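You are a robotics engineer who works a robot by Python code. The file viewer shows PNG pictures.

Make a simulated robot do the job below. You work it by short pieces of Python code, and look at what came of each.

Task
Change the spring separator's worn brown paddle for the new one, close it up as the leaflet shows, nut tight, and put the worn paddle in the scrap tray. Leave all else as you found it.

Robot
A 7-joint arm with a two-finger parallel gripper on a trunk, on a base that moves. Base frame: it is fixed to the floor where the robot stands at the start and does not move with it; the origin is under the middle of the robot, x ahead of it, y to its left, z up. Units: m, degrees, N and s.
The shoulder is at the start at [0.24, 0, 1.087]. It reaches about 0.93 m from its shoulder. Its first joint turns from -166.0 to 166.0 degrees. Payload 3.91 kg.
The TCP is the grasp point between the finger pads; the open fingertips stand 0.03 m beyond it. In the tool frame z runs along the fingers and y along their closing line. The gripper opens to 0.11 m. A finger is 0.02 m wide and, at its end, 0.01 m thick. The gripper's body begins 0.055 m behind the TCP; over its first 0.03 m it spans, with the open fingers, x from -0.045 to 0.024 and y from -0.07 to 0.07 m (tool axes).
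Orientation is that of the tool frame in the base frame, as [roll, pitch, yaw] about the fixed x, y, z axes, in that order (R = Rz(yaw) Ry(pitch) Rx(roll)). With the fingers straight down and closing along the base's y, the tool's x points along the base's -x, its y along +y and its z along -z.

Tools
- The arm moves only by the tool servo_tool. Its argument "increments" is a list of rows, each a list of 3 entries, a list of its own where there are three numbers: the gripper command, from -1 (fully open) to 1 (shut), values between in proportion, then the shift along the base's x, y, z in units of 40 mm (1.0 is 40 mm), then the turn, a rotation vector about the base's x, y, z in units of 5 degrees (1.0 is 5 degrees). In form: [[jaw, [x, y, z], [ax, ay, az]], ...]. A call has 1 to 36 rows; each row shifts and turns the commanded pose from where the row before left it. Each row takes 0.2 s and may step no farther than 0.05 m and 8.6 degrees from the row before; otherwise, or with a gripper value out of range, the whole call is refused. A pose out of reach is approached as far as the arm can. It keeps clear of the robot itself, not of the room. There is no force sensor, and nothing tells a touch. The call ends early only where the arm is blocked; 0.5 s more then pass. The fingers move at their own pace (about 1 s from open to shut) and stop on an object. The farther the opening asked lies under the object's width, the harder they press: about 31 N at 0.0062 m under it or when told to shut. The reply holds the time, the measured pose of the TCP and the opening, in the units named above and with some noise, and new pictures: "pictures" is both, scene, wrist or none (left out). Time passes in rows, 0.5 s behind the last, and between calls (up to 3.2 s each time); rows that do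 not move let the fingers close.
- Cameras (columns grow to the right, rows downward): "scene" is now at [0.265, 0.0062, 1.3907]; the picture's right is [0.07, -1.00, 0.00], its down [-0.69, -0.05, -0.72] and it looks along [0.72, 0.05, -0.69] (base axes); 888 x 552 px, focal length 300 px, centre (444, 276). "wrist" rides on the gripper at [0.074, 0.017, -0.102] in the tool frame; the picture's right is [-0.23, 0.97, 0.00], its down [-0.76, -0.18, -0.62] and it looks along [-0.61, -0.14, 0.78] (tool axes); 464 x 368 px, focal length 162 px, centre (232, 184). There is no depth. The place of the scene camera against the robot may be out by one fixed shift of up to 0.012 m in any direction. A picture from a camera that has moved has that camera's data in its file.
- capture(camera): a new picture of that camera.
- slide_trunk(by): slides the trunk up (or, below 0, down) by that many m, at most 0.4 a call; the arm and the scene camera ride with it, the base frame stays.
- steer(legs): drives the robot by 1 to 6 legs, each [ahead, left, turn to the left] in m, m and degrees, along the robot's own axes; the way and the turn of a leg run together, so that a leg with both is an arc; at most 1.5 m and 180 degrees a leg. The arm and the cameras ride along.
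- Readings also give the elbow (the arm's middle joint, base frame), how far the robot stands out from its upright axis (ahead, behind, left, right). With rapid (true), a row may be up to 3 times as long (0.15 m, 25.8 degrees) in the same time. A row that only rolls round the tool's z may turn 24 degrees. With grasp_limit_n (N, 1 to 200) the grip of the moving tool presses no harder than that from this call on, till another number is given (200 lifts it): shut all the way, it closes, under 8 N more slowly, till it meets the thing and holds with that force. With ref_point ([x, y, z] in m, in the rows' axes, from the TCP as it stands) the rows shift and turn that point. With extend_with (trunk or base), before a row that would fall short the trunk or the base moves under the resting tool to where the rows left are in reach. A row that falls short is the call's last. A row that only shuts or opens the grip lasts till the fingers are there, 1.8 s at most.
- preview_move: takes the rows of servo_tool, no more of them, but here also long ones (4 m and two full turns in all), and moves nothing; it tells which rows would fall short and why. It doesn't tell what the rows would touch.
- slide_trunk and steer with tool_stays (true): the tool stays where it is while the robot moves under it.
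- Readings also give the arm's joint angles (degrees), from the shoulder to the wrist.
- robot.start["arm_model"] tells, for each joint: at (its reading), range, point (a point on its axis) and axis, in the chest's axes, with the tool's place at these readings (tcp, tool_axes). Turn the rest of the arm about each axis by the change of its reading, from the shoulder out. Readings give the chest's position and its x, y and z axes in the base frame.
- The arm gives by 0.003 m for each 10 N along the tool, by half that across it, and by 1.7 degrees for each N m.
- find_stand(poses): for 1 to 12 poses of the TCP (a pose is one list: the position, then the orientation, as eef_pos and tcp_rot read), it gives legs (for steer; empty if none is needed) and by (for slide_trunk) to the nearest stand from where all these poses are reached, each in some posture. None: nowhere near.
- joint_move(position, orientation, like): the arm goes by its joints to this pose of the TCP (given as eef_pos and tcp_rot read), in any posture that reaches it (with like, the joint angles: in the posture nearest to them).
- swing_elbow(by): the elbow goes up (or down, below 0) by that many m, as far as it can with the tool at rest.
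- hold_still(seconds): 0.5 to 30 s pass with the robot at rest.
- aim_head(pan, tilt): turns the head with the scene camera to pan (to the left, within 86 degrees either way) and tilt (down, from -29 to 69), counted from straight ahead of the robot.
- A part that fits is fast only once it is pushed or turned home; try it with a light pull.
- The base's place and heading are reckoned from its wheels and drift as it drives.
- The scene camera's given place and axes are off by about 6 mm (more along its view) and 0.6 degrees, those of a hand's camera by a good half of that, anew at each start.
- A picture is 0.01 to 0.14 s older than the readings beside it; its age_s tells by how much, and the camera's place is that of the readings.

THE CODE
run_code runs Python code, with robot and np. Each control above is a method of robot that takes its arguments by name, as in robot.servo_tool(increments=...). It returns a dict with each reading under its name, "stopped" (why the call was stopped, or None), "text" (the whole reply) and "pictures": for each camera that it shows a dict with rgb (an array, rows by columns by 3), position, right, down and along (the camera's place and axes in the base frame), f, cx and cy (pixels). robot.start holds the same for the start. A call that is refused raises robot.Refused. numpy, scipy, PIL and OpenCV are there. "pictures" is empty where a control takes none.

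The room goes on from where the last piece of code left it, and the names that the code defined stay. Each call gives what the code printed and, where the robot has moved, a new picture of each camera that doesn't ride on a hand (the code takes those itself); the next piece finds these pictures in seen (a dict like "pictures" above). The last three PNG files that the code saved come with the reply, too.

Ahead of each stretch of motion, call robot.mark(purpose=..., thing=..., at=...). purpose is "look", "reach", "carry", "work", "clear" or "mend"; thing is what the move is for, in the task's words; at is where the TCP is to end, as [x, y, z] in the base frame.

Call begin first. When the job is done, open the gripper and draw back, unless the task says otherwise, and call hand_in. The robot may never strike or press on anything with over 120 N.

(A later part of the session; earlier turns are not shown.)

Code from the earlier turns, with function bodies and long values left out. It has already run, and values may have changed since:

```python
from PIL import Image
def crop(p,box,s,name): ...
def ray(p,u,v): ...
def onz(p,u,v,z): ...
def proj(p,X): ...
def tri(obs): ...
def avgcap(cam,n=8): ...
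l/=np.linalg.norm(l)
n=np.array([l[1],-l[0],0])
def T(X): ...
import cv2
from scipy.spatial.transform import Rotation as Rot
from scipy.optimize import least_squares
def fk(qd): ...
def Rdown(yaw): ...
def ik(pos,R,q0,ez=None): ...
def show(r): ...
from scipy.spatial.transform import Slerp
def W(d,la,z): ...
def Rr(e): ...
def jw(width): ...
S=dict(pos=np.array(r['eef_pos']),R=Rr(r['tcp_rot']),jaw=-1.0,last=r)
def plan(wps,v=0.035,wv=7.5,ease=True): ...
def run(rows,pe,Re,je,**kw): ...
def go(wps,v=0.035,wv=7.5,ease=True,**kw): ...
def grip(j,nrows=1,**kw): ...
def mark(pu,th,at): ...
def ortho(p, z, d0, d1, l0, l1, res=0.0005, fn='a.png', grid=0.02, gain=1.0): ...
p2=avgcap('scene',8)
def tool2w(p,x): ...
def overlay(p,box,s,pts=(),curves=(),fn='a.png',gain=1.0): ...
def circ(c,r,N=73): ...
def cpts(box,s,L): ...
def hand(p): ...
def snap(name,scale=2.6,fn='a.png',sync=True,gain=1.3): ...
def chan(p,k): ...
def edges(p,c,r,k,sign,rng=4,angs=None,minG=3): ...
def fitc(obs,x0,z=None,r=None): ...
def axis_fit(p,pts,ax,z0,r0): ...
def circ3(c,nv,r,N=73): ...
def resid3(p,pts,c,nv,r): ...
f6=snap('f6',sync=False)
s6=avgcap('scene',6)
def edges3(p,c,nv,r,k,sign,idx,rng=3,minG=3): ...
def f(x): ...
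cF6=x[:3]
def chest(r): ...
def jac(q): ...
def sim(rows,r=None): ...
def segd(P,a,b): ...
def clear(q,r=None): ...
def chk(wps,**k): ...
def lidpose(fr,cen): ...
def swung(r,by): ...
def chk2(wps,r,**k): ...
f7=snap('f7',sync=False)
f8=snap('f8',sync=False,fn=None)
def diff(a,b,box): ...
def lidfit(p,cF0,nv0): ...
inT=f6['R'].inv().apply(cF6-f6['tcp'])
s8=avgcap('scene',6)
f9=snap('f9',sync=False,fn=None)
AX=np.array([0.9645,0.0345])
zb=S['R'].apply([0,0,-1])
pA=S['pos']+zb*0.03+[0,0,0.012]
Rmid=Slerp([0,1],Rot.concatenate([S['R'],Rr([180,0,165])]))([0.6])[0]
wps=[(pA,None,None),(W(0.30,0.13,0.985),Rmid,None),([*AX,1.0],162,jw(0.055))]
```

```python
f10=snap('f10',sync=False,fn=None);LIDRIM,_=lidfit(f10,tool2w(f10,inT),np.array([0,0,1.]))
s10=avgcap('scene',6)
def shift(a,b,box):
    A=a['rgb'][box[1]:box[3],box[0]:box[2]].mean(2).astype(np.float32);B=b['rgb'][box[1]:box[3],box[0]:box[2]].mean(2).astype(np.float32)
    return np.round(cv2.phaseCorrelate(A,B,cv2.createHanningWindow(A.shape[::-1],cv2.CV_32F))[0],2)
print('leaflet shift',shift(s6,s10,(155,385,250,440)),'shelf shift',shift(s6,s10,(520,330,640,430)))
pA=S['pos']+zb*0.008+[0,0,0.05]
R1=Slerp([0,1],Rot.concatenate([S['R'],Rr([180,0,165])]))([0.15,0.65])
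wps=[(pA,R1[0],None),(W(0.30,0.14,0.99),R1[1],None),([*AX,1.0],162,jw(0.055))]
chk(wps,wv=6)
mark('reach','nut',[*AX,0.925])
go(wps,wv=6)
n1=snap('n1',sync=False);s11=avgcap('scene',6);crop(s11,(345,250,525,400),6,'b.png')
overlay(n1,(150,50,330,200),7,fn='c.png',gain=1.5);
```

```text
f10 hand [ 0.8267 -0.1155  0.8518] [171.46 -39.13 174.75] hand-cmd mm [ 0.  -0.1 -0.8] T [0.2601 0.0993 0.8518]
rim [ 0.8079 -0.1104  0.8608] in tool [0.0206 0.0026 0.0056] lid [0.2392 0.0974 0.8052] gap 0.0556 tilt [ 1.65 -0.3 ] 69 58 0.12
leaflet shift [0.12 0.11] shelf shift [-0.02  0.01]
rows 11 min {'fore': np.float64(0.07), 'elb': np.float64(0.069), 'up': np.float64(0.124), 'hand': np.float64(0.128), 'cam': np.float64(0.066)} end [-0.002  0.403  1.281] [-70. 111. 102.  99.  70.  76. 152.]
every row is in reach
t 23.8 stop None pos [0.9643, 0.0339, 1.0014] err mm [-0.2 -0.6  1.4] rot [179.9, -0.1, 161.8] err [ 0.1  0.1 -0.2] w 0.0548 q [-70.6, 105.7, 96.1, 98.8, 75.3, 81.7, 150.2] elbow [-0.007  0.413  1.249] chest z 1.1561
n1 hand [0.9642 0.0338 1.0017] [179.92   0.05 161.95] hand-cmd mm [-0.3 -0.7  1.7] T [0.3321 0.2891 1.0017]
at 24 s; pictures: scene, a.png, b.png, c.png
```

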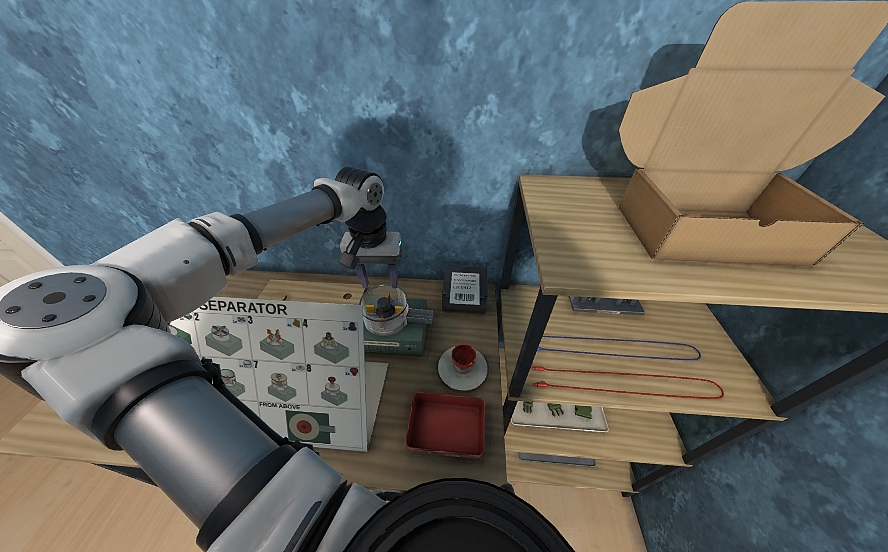

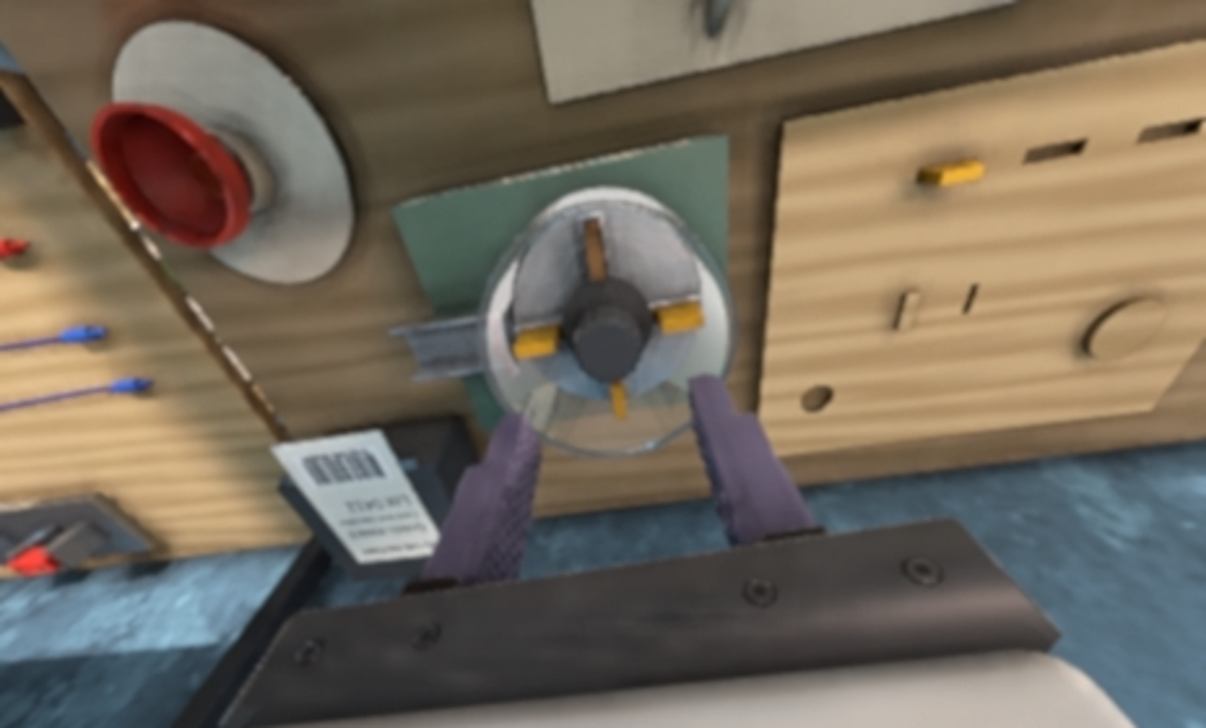

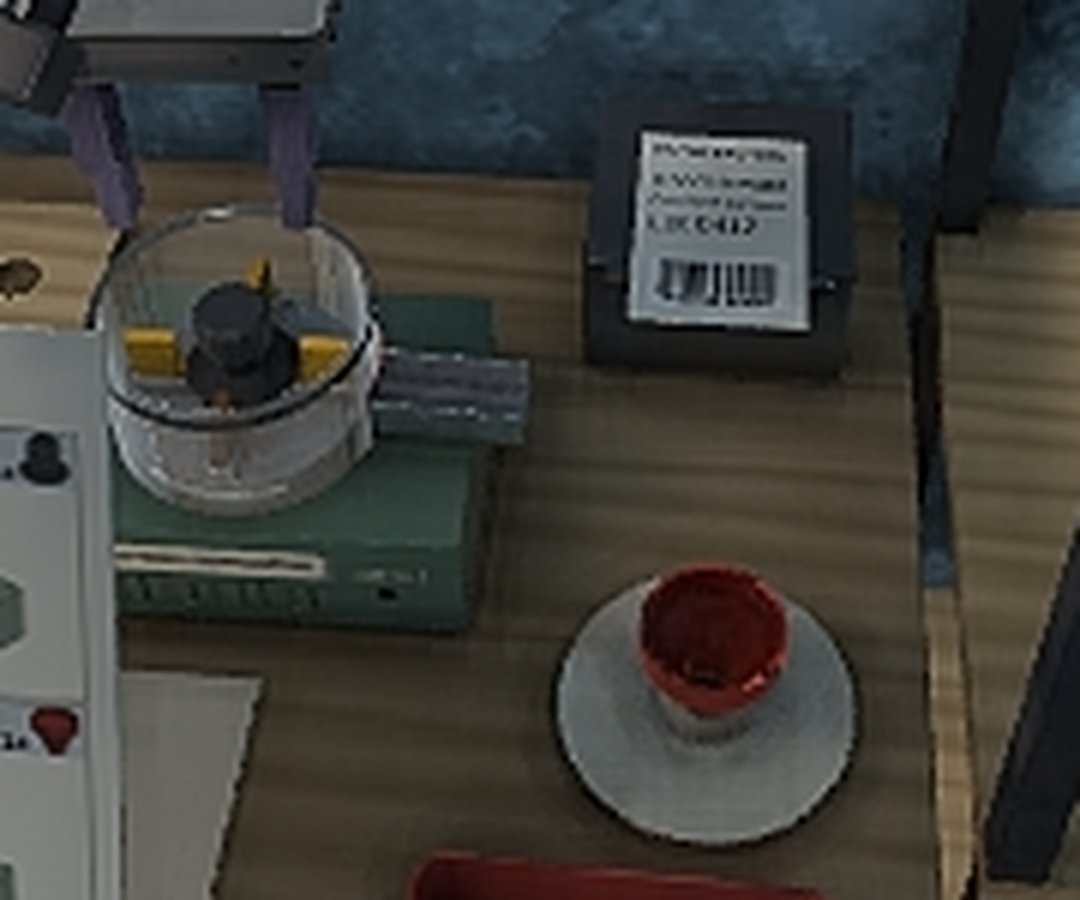

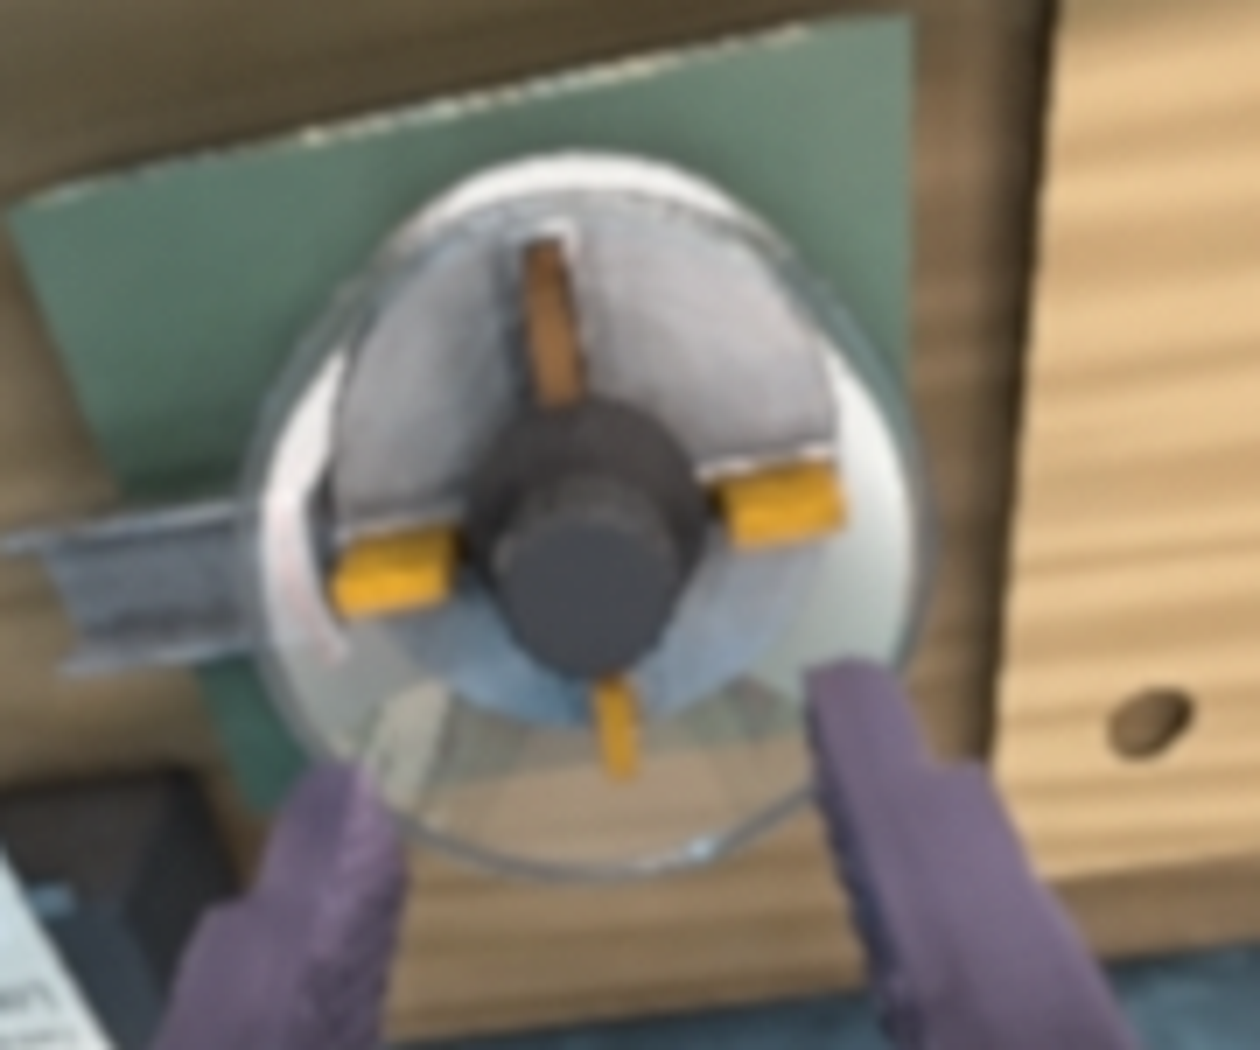

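```python
print('leaflet shift',shift(p2,s11,(270,305,360,380)))
axn=np.array([0.9648,0.0372])
B=(150,50)
print('knob top',axis_fit(n1,cpts(B,7,[(497,585),(515,640),(560,672),(610,676),(660,640),(680,585),(655,535),(590,515),(525,535)]),axn,0.92,0.014))
print('flange',axis_fit(n1,cpts(B,7,[(462,510),(485,440),(530,405),(600,395),(660,420),(700,480),(705,530),(470,560)]),axn,0.9,0.02))
print('drum top out',axis_fit(n1,cpts(B,7,[(238,540),(262,680),(350,790),(480,860),(600,885),(720,862),(830,785),(915,660),(938,520),(890,370),(290,370)]),axn,0.92,0.057))
print('drum top in',axis_fit(n1,cpts(B,7,[(262,540),(282,665),(480,845),(600,868),(720,845),(900,640),(915,520),(870,390),(310,385)]),axn,0.92,0.053))
print('rotor',axis_fit(n1,cpts(B,7,[(335,480),(365,340),(450,235),(600,190),(740,240),(825,380),(800,590),(720,680),(560,725),(420,660)]),axn,0.87,0.047))
s11c=dict(s11);s11c['position']=s11['position']+np.array([0,0.0115,0])
crop(s11,(355,278,415,340),17,'b.png')
ortho(n1,0.90,0.265,0.40,0.22,0.36,0.00014,'a.png',0.01,1.5)
overlay(n1,(335,45,400,90),16,fn='c.png',gain=1.2);
```

```text
leaflet shift [-0.    0.38]
knob top (array([0.9179, 0.0148]), array([ 1.8,  0.9, -0. , -0.3, -1.2, -0.5, -0.5, -1. ,  0.8]))
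flange (array([0.8823, 0.0238]), array([ 1.4,  1.7,  0.9, -0.3, -1.1, -1.8, -1.9,  1.2]))
drum top out (array([0.921 , 0.0571]), array([ 1.4,  2.3,  0.5, -1.2,  0.4,  0.5, -1.2, -1.2, -1.1, -1.3,  0.6]))
drum top in (array([0.9209, 0.0535]), array([ 1.3,  1.5, -0.8,  0. ,  0.5, -1.3, -1. , -1.3,  0.9]))
rotor (array([0.8629, 0.052 ]), array([ 0.6, -0. ,  0.7,  0.6,  0.3, -1.8, -2.1, -0.8,  1.5,  1.1]))
at 24 s; pictures: b.png, a.png, c.png
```

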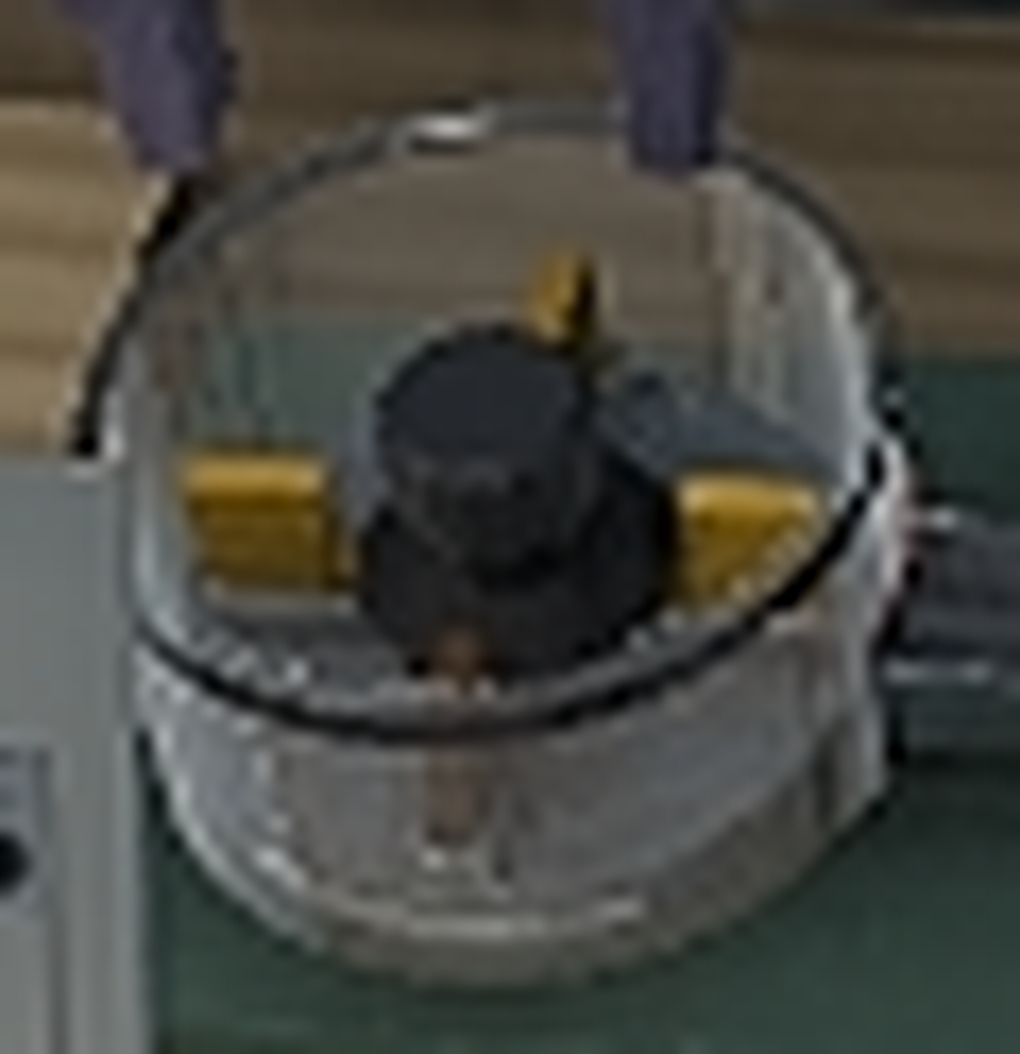

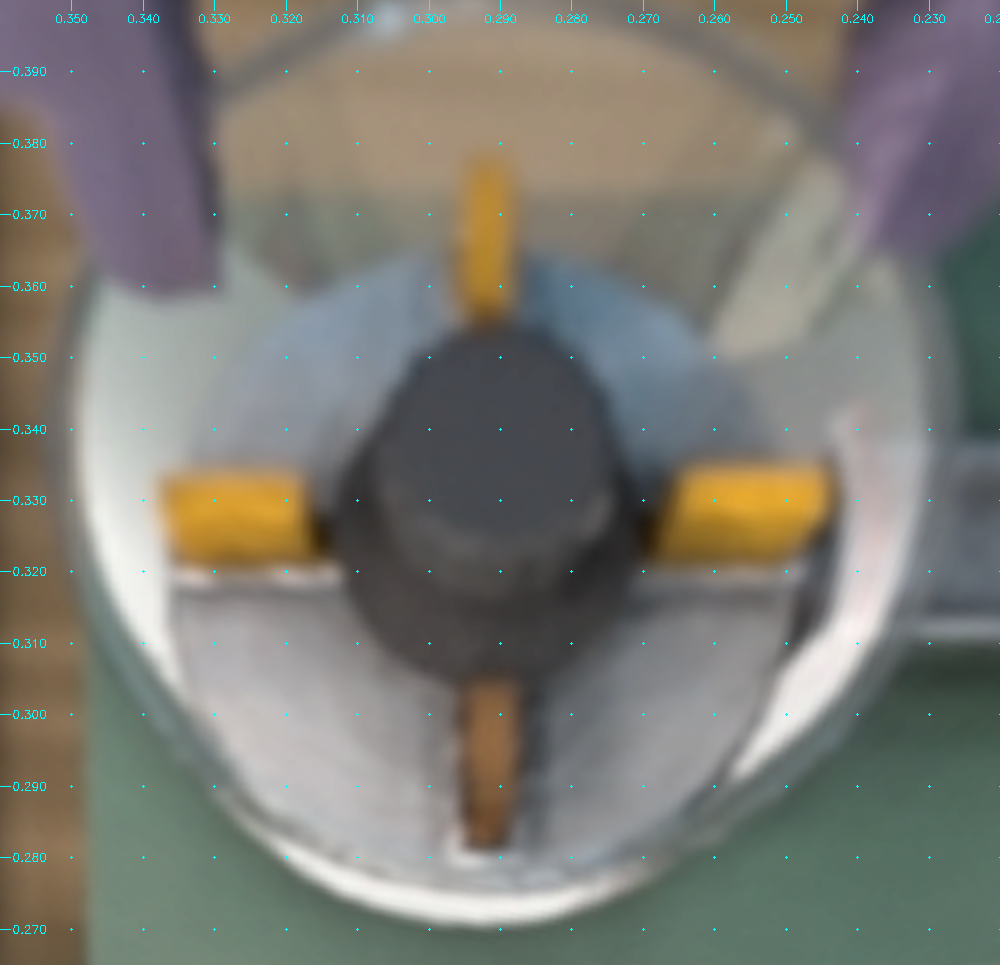

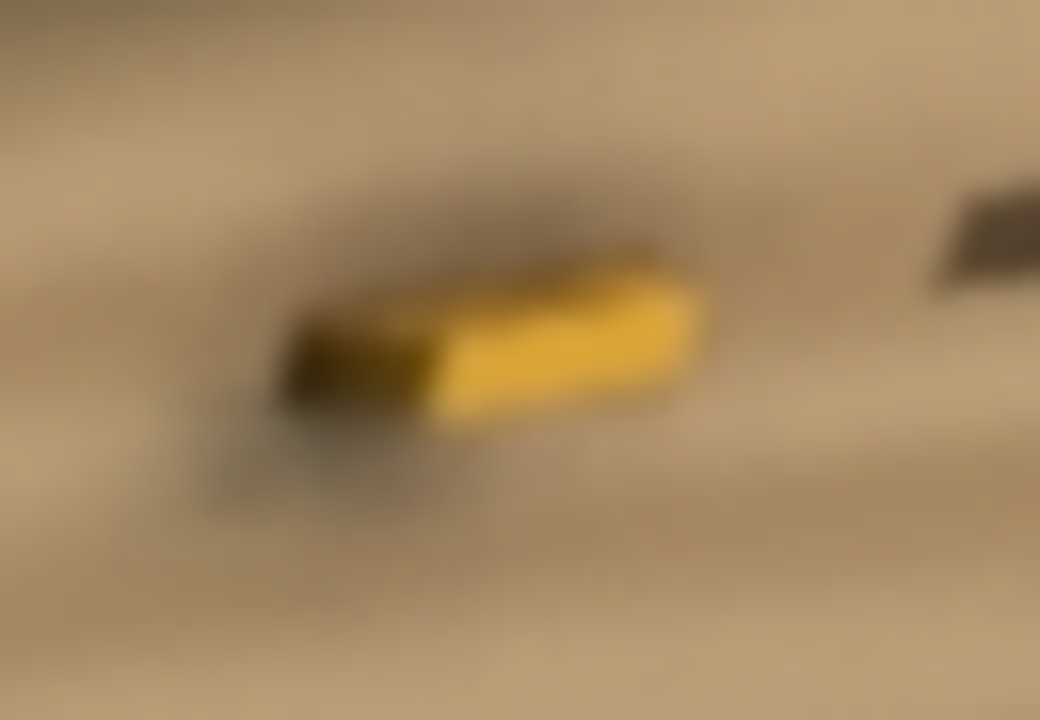

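```python
Bs=(355,278)
axn=np.array([0.9644,0.0358])
ring=cpts(Bs,17,[(140,630),(220,695),(330,728),(450,735),(600,710),(740,630),(850,520),(880,440)])
ring2=cpts(Bs,17,[(200,235),(300,160),(440,122),(570,115),(790,195),(860,275)])
def shifted(p,du,dv): q=dict(p);q['cx']=p['cx']+du;q['cy']=p['cy']+dv;return q
s=least_squares(lambda x:[(np.linalg.norm(onz(shifted(s11,*x),u,v,0.921)[:2]-axn)-0.0555)*1000 for u,v in ring+ring2],[4,0]);print(s.x,s.fun.round(1))
sc=shifted(s11,*s.x)
for y in (1,-1):print('tip',(proj(sc,tool2w(n1,[0,y*(0.0274+0.005)+0.002,0.03]))-Bs)*17)
def pz(r,ang,z): return np.array([*(axn+r*(np.cos(ang)*n[:2]+np.sin(ang)*l[:2])),z])
cur=[circ([*axn,0.918],0.0148),circ([*axn,0.902],0.0148),circ([*axn,0.885],0.0235),circ([*axn,0.921],0.0555)]
for a in (0,np.pi/2,np.pi,-np.pi/2): cur.append([pz(0.026,a,0.882),pz(0.026,a,0.901),pz(0.047,a,0.901),pz(0.047,a,0.882)])
overlay(sc,(355,278,415,340),17,[],cur,'a.png',1.6)
overlay(n1,(175,65,290,180),9,[],cur,'b.png',1.5)
for nm,a,b in (('left blade inner top',(150+738/7,50+537/7),(355+325/17,278+468/17)),('left outer',(150+845/7,50+515/7),(355+182/17,278+465/17)),('right inner',(150+445/7,50+585/7),(355+680/17,278+492/17)),('right outer',(150+335/7,50+603/7),(355+818/17,278+497/17)),('knob top',(150+588/7,50+597/7),(355+482/17,278+395/17))):
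    X,e=tri([(n1,*a),(sc,*b)]);print(nm,T(X),e)
```

```text
[ 3.9831 -1.0059] [0.7 1.8 1.6 1.8 2.5 1.2 1.6 0.8 0.9 3.3 2.  1.6 0.3 0.4]
tip [182.2741 150.9112]
tip [670.0626 152.434 ]
left blade inner top [0.3299 0.3169 0.9067] [array([-0.9,  0.8]), array([-0.5,  0.3])]
left outer [0.3276 0.3355 0.9092] [array([-0.3,  0.2]), array([-0.2,  0.1])]
right inner [0.3301 0.2654 0.9057] [array([-0.3,  0.4]), array([-0.2,  0.2])]
right outer [0.3297 0.2454 0.9068] [array([-0.2,  0.4]), array([-0.2,  0.2])]
knob top [0.3289 0.2909 0.9254] [array([-0.6,  0.8]), array([-0.4,  0.3])]
at 24 s; pictures: a.png, b.png
```

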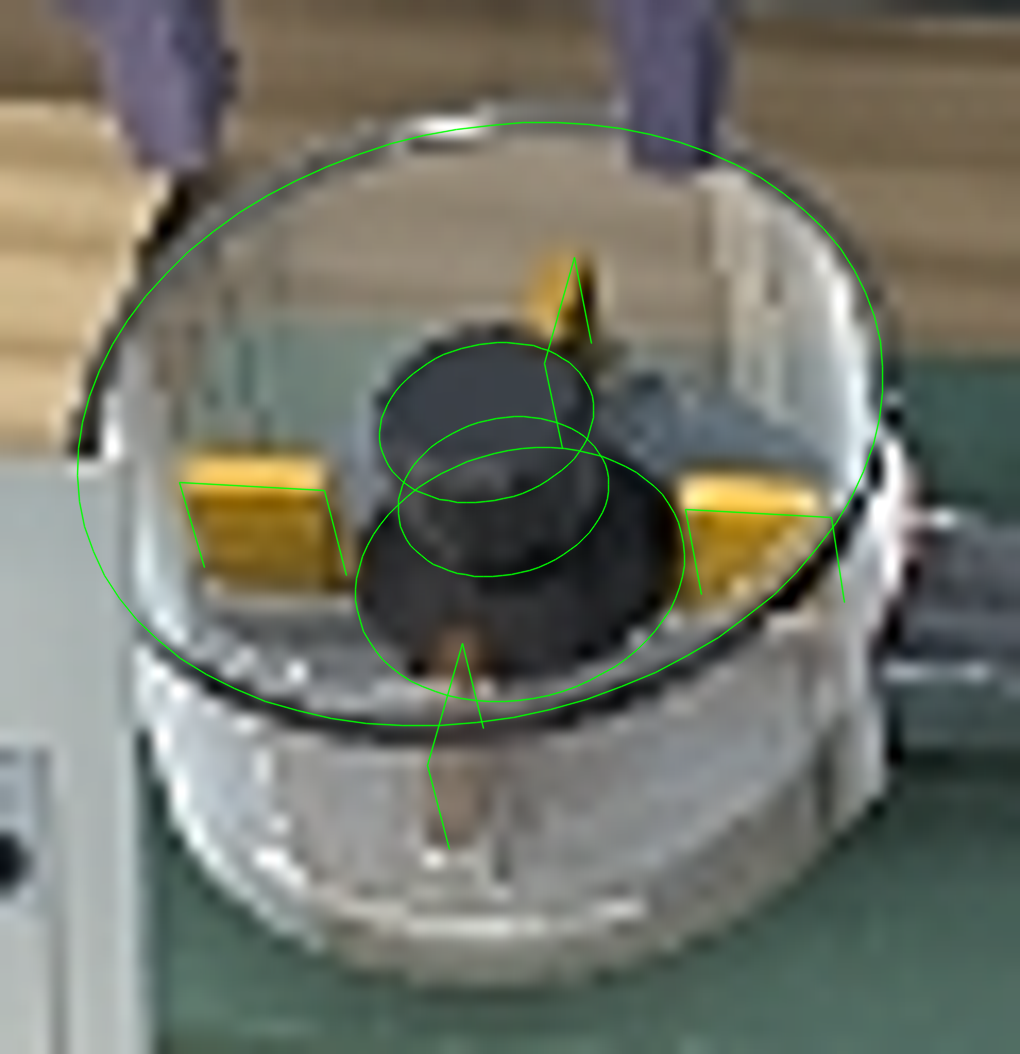

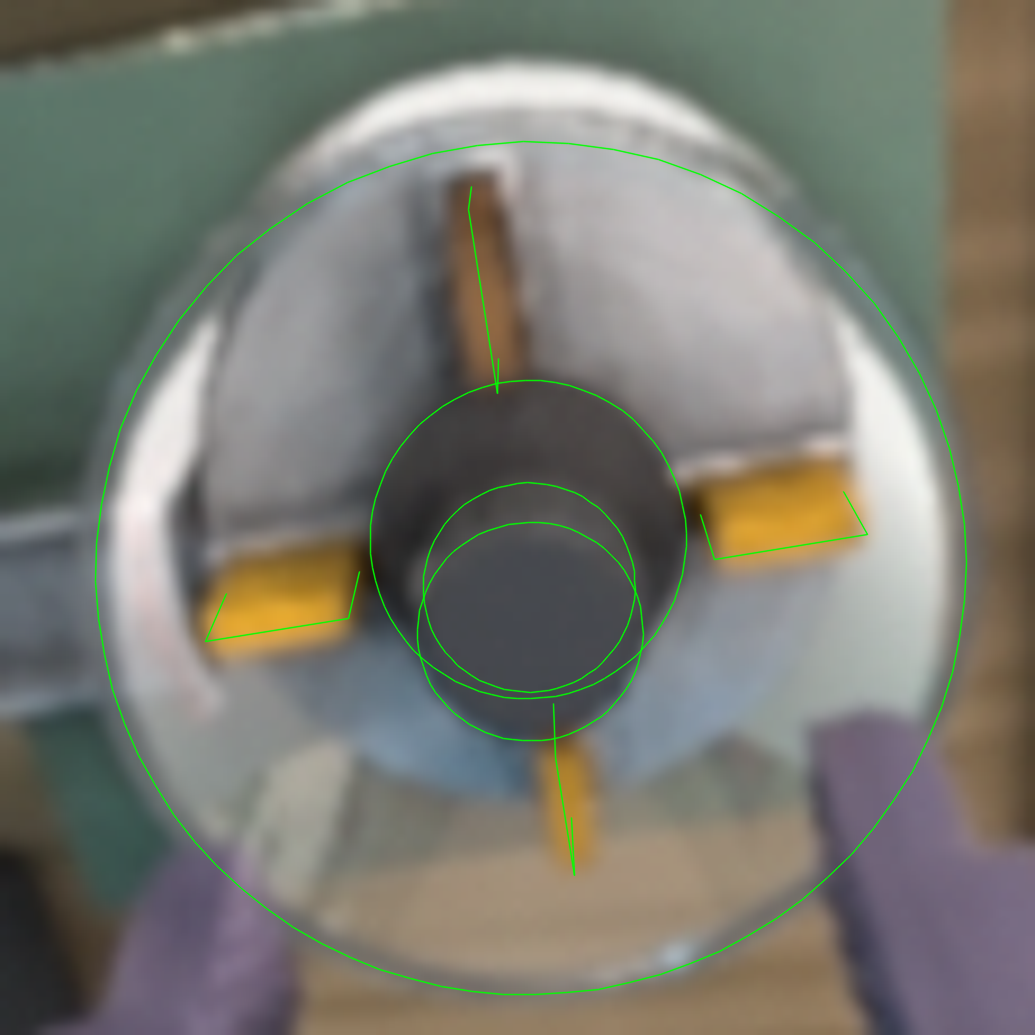

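```python
AX=np.array([0.9635,0.0335])
tg=np.array([*AX,0.9385])
mark('reach','nut',tg)
go([(tg,None,jw(0.046))],v=0.022)
n2=snap('n2',sync=False,fn=None);s12=avgcap('scene',6)
overlay(n2,(150,60,330,230),6,[],cur,fn='a.png',gain=1.5)
overlay(shifted(s12,3.98,-1),(345,255,425,340),12,fn='b.png',gain=1.6);
overlay(n2,(150,60,330,230),6,fn='c.png',gain=2);
```

```text
t 25.2 stop None pos [0.9624, 0.0331, 0.9382] err mm [-1.1 -0.4 -0.3] rot [179.9, -0.1, 161.8] err [ 0.1  0.1 -0.2] w 0.0459 q [-69.7, 101.1, 101.4, 99.8, 80.7, 77.1, 148.6] elbow [0.003 0.418 1.218] chest z 1.1561
n2 hand [0.9625 0.0338 0.938 ] [179.99   0.02 161.94] hand-cmd mm [-1.   0.3 -0.5] T [0.3305 0.2885 0.938 ]
at 25 s; pictures: scene, a.png, b.png, c.png
```

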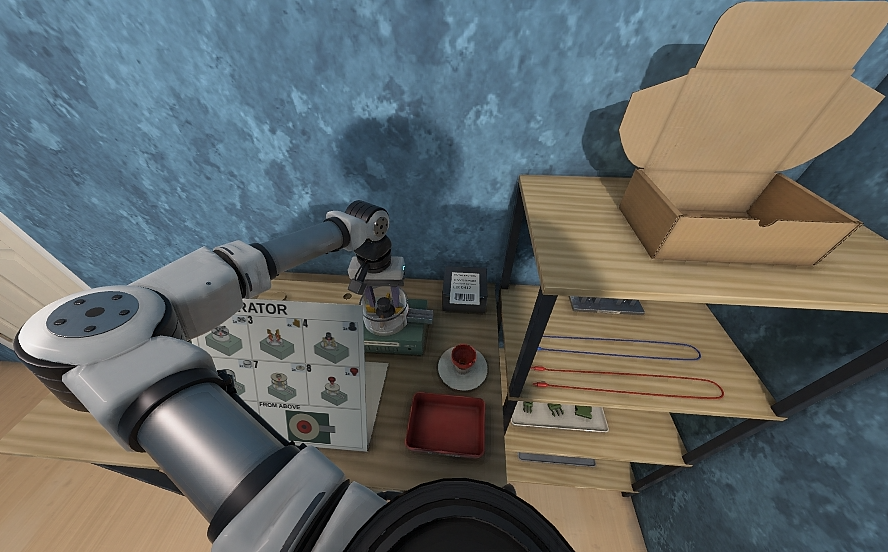

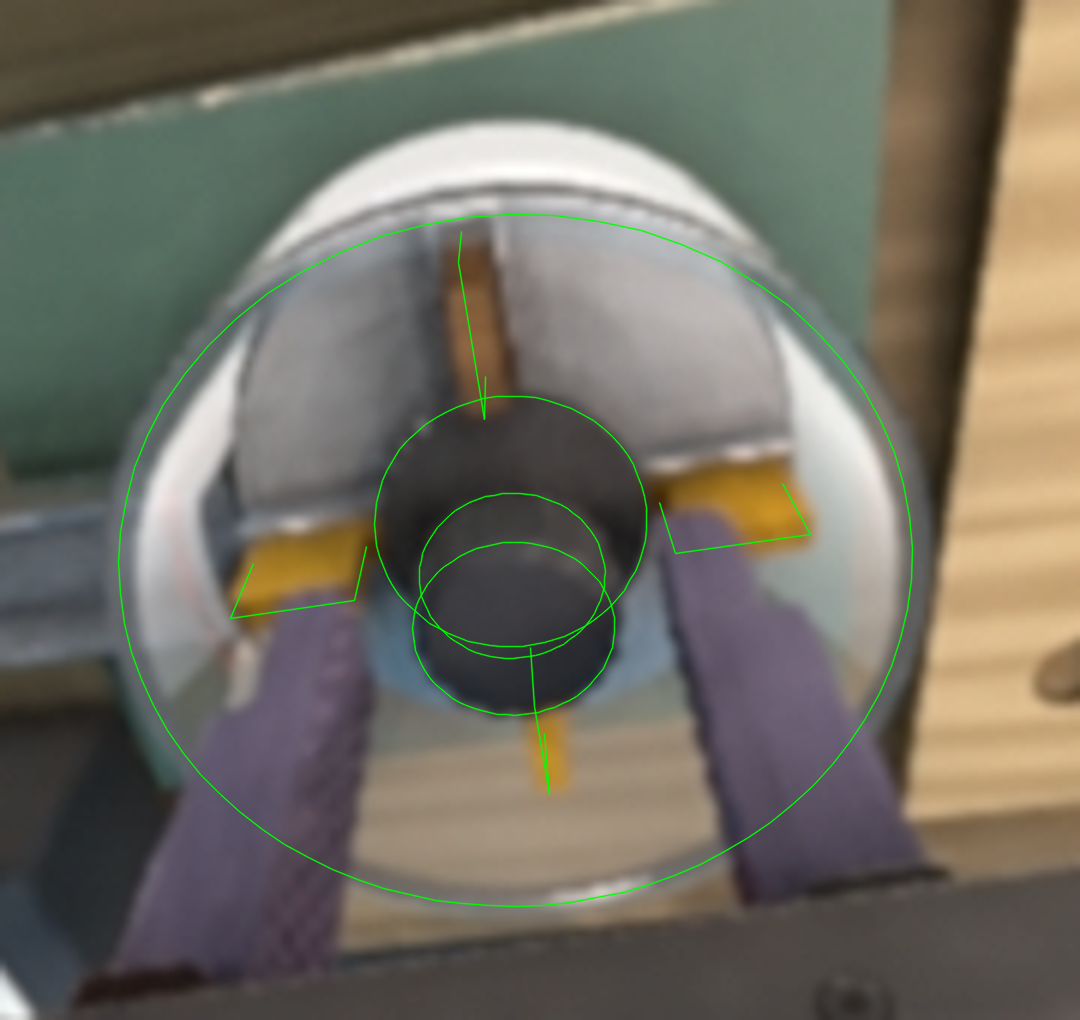

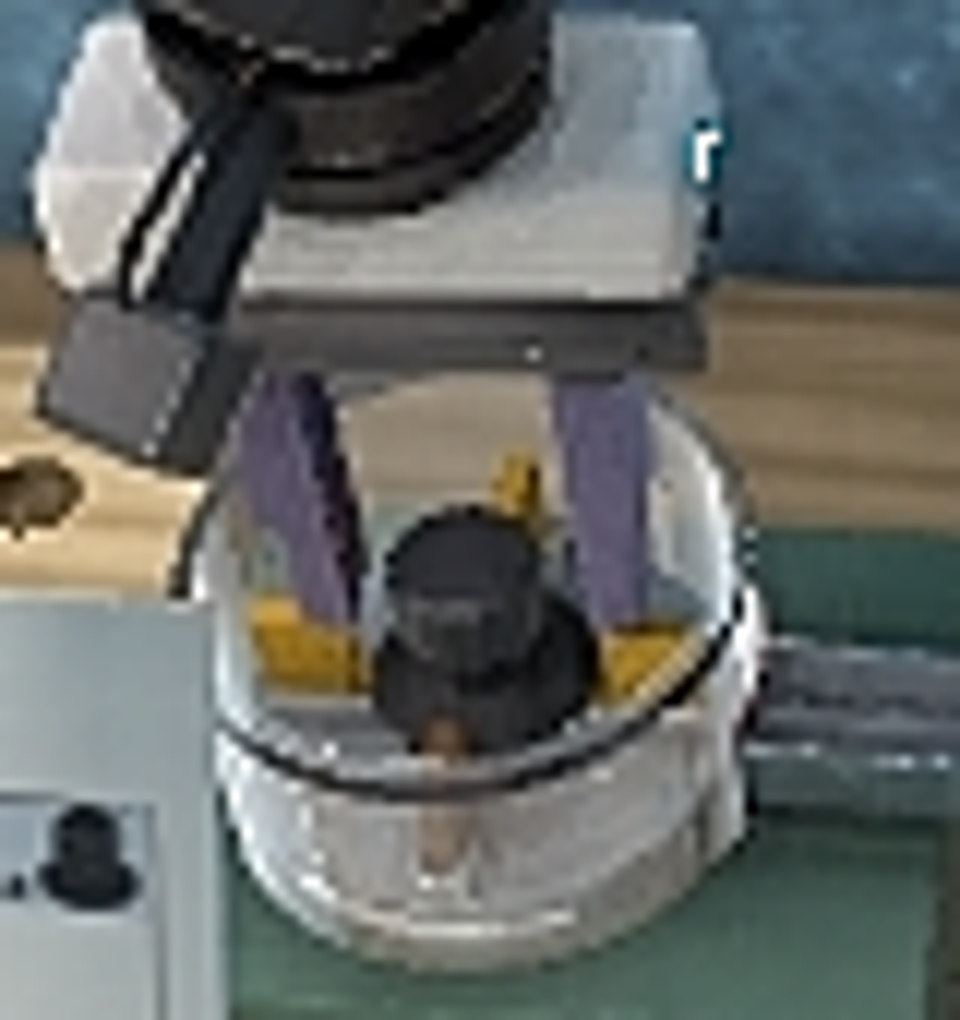

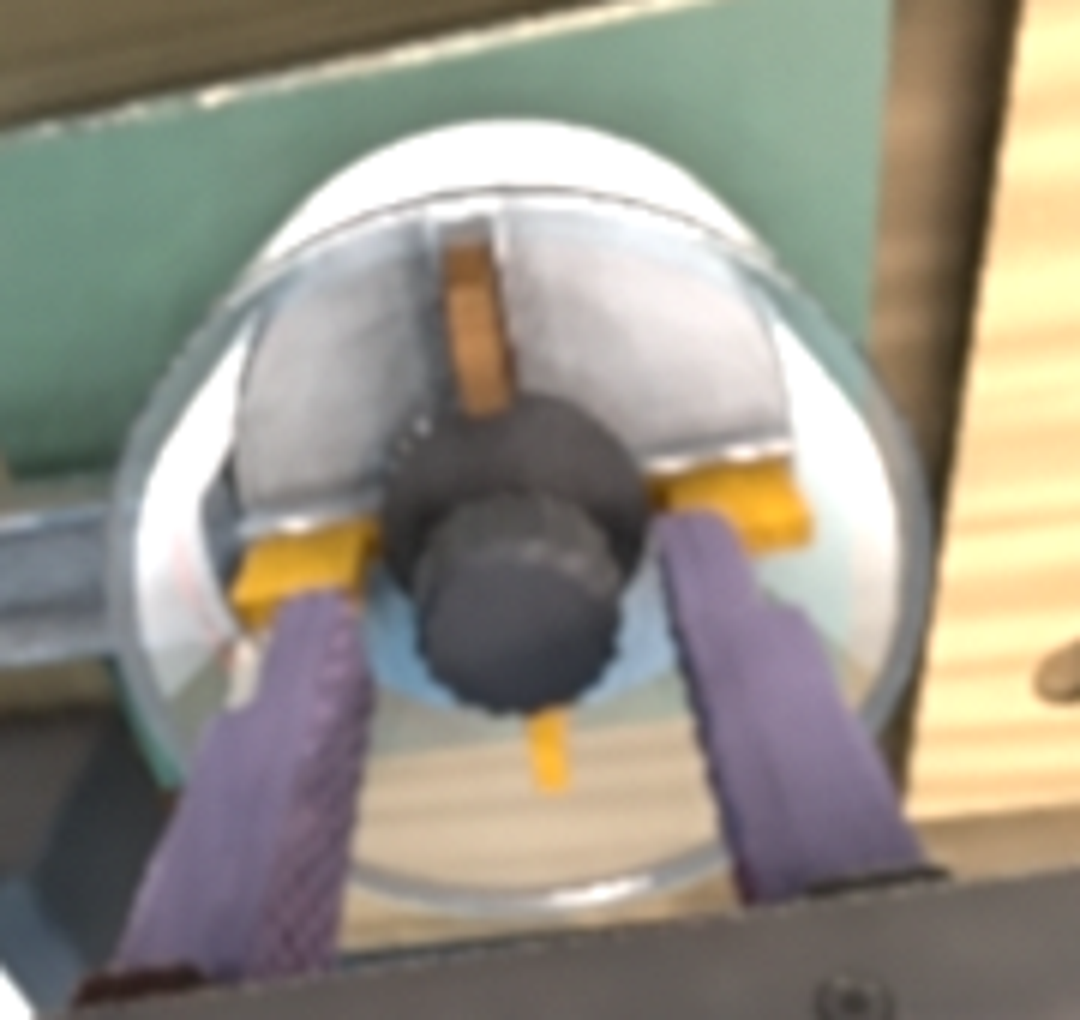

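```python
def yaw_now(): return S['R'].as_euler('xyz',degrees=True)[2]
def turn(deg,dz=0,step=20,jaw=None,dxy=(0,0),**kw):
    N=int(np.ceil(abs(deg)/step))+1;wg=np.ones(N);wg[0]=wg[-1]=0.5;wg/=wg.sum()
    j=S['jaw'] if jaw is None else jaw
    rows=[[float(j),[float(dxy[0]*w_/0.04),float(dxy[1]*w_/0.04),float(dz*w_/0.04)],[0,0,float(deg*w_/5)]] for w_ in wg]
    return rows,S['pos']+[dxy[0],dxy[1],dz],Rot.from_euler('z',deg,degrees=True)*S['R'],j
for dz in (0,0.0008):
    try: print(robot.preview_move(increments=turn(90,dz,15)[0])['text'])
    except Exception as e: print(e)
mark('reach','nut',S['pos'])
grip(1,grasp_limit_n=200)
n3=snap('n3',sync=False,fn=None)
mark('work','nut',S['pos'])
run(*turn(90,0,15))
n4=snap('n4',sync=False,fn=None);s13=avgcap('scene',6)
a=np.hstack([overlay(x,(170,80,300,215),5,fn=None,gain=1.8) for x in (n3,n4)]);Image.fromarray(a).save('a.png')
overlay(s13,(345,255,445,360),10,fn='b.png',gain=1.6);
```

```text
every row is in reach
every row is in reach
t 26.4 stop None pos [0.9625, 0.035, 0.9376] err mm [-1.   1.5 -0.9] rot [179.8, 0.1, 162.0] err [ 0.2 -0.2  0. ] w 0.0282 q [-69.7, 101.2, 101.4, 99.8, 80.8, 77.1, 148.6] elbow [0.001 0.42  1.218] chest z 1.1561
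n3 hand [0.9638 0.0352 0.9388] [179.66   0.03 161.99] hand-cmd mm [0.3 1.7 0.3] T [0.3311 0.2903 0.9388]
t 28.2 stop None pos [0.9614, 0.0376, 0.9385] err mm [-2.1  4.1  0. ] rot [179.8, 0.4, -108.1] err [ 0.4  0.1 -0.1] w 0.0282 q [-68.7, 105.9, 105.8, 99.8, 76.6, 72.8, 59.7] elbow [0.003 0.415 1.244] chest z 1.1553
n4 hand [0.9618 0.0379 0.9374] [ 179.64    0.5  -108.02] hand-cmd mm [-1.7  4.4 -1.1] T [0.3283 0.292  0.9374]
at 28 s; pictures: scene, a.png, b.png
```

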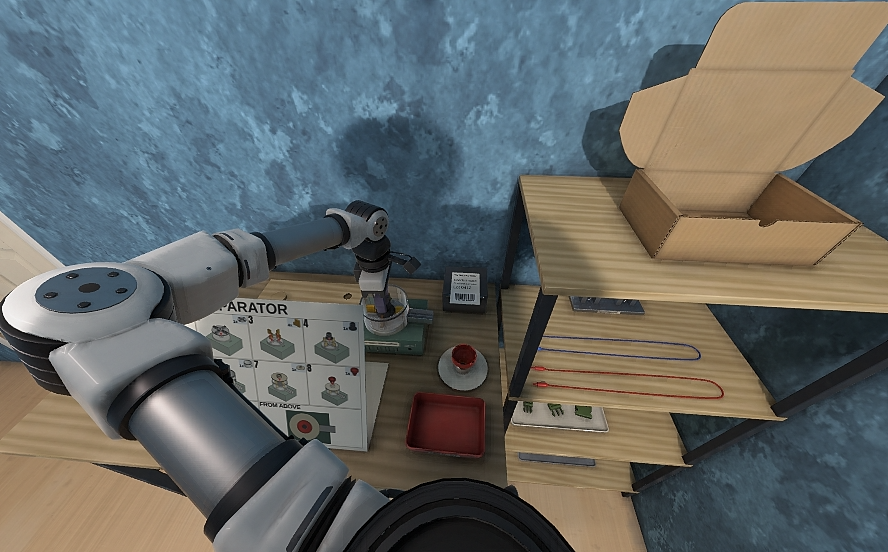

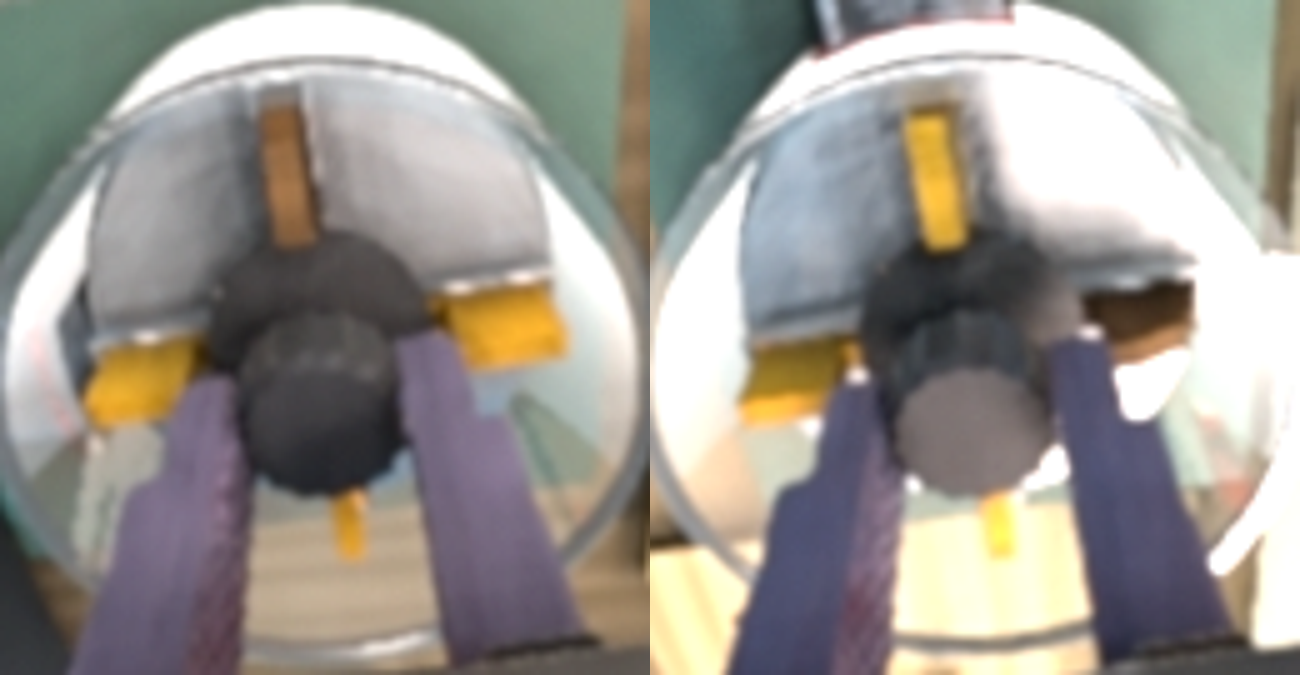

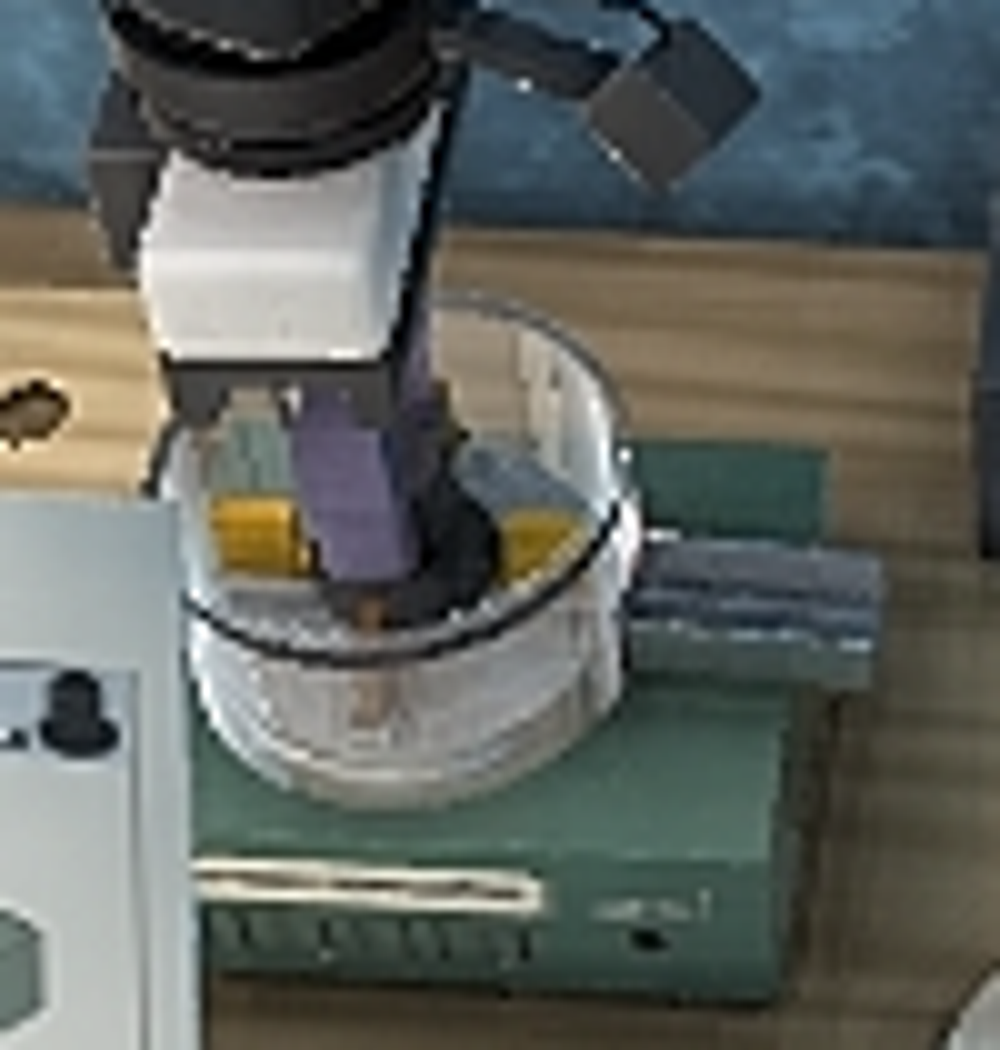

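```python
A=np.array([0.9615,0.0355]);o=np.array([0.0023,0.0,0]);bias=np.array([0.001,0.0,0])
def orbit(deg,dz,step=8.4):
    N=int(np.ceil(abs(deg)/step))+1;wg=np.ones(N);wg[0]=wg[-1]=0.5;fr=np.cumsum(wg)/wg.sum()
    rows=[];pp=S['pos'].copy();f0=0;e0=None
    def want(f_): X=np.array([*A,S['pos'][2]+dz*f_])-(Rot.from_euler('z',deg*f_,degrees=True)*S['R']).apply(o)+bias;return X
    e0=S['pos']-want(0)
    for k,f_ in enumerate(fr):
        pn=want(f_)+e0*max(0,1-(k+1)/3)
        rows.append([float(S['jaw']),[float(x) for x in (pn-pp)/0.04],[0,0,float(deg*(f_-f0)/5)]]);pp=pn;f0=f_
    return rows,pp,Rot.from_euler('z',deg,degrees=True)*S['R'],S['jaw']
rows=orbit(215,0.002);print(len(rows[0]),robot.preview_move(increments=rows[0])['text'])
mark('work','nut',rows[1])
run(*rows)
n5=snap('n5',sync=False,fn=None);s14=avgcap('scene',6)
a=np.hstack([overlay(x,(170,80,300,215),5,fn=None,gain=1.5) for x in (n3,n5)]);Image.fromarray(a).save('a.png')
overlay(s14,(345,255,445,360),10,fn='b.png',gain=1.6);
```

```text
27 every row is in reach
t 34.0 stop None pos [0.962, 0.0329, 0.9383] err mm [-1.2 -0.4 -2.2] rot [180.0, 0.1, 107.2] err [-0.1 -0.   0.2] w 0.0282 q [-66.6, 111.6, 111.7, 99.9, 70.5, 66.2, -153.7] elbow [0.01  0.4   1.277] chest z 1.1582
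n5 hand [0.9625 0.0336 0.9398] [-179.97    0.12  107.17] hand-cmd mm [-0.7  0.3 -0.7] T [0.3306 0.2883 0.9398]
at 34 s; pictures: scene, a.png, b.png
```

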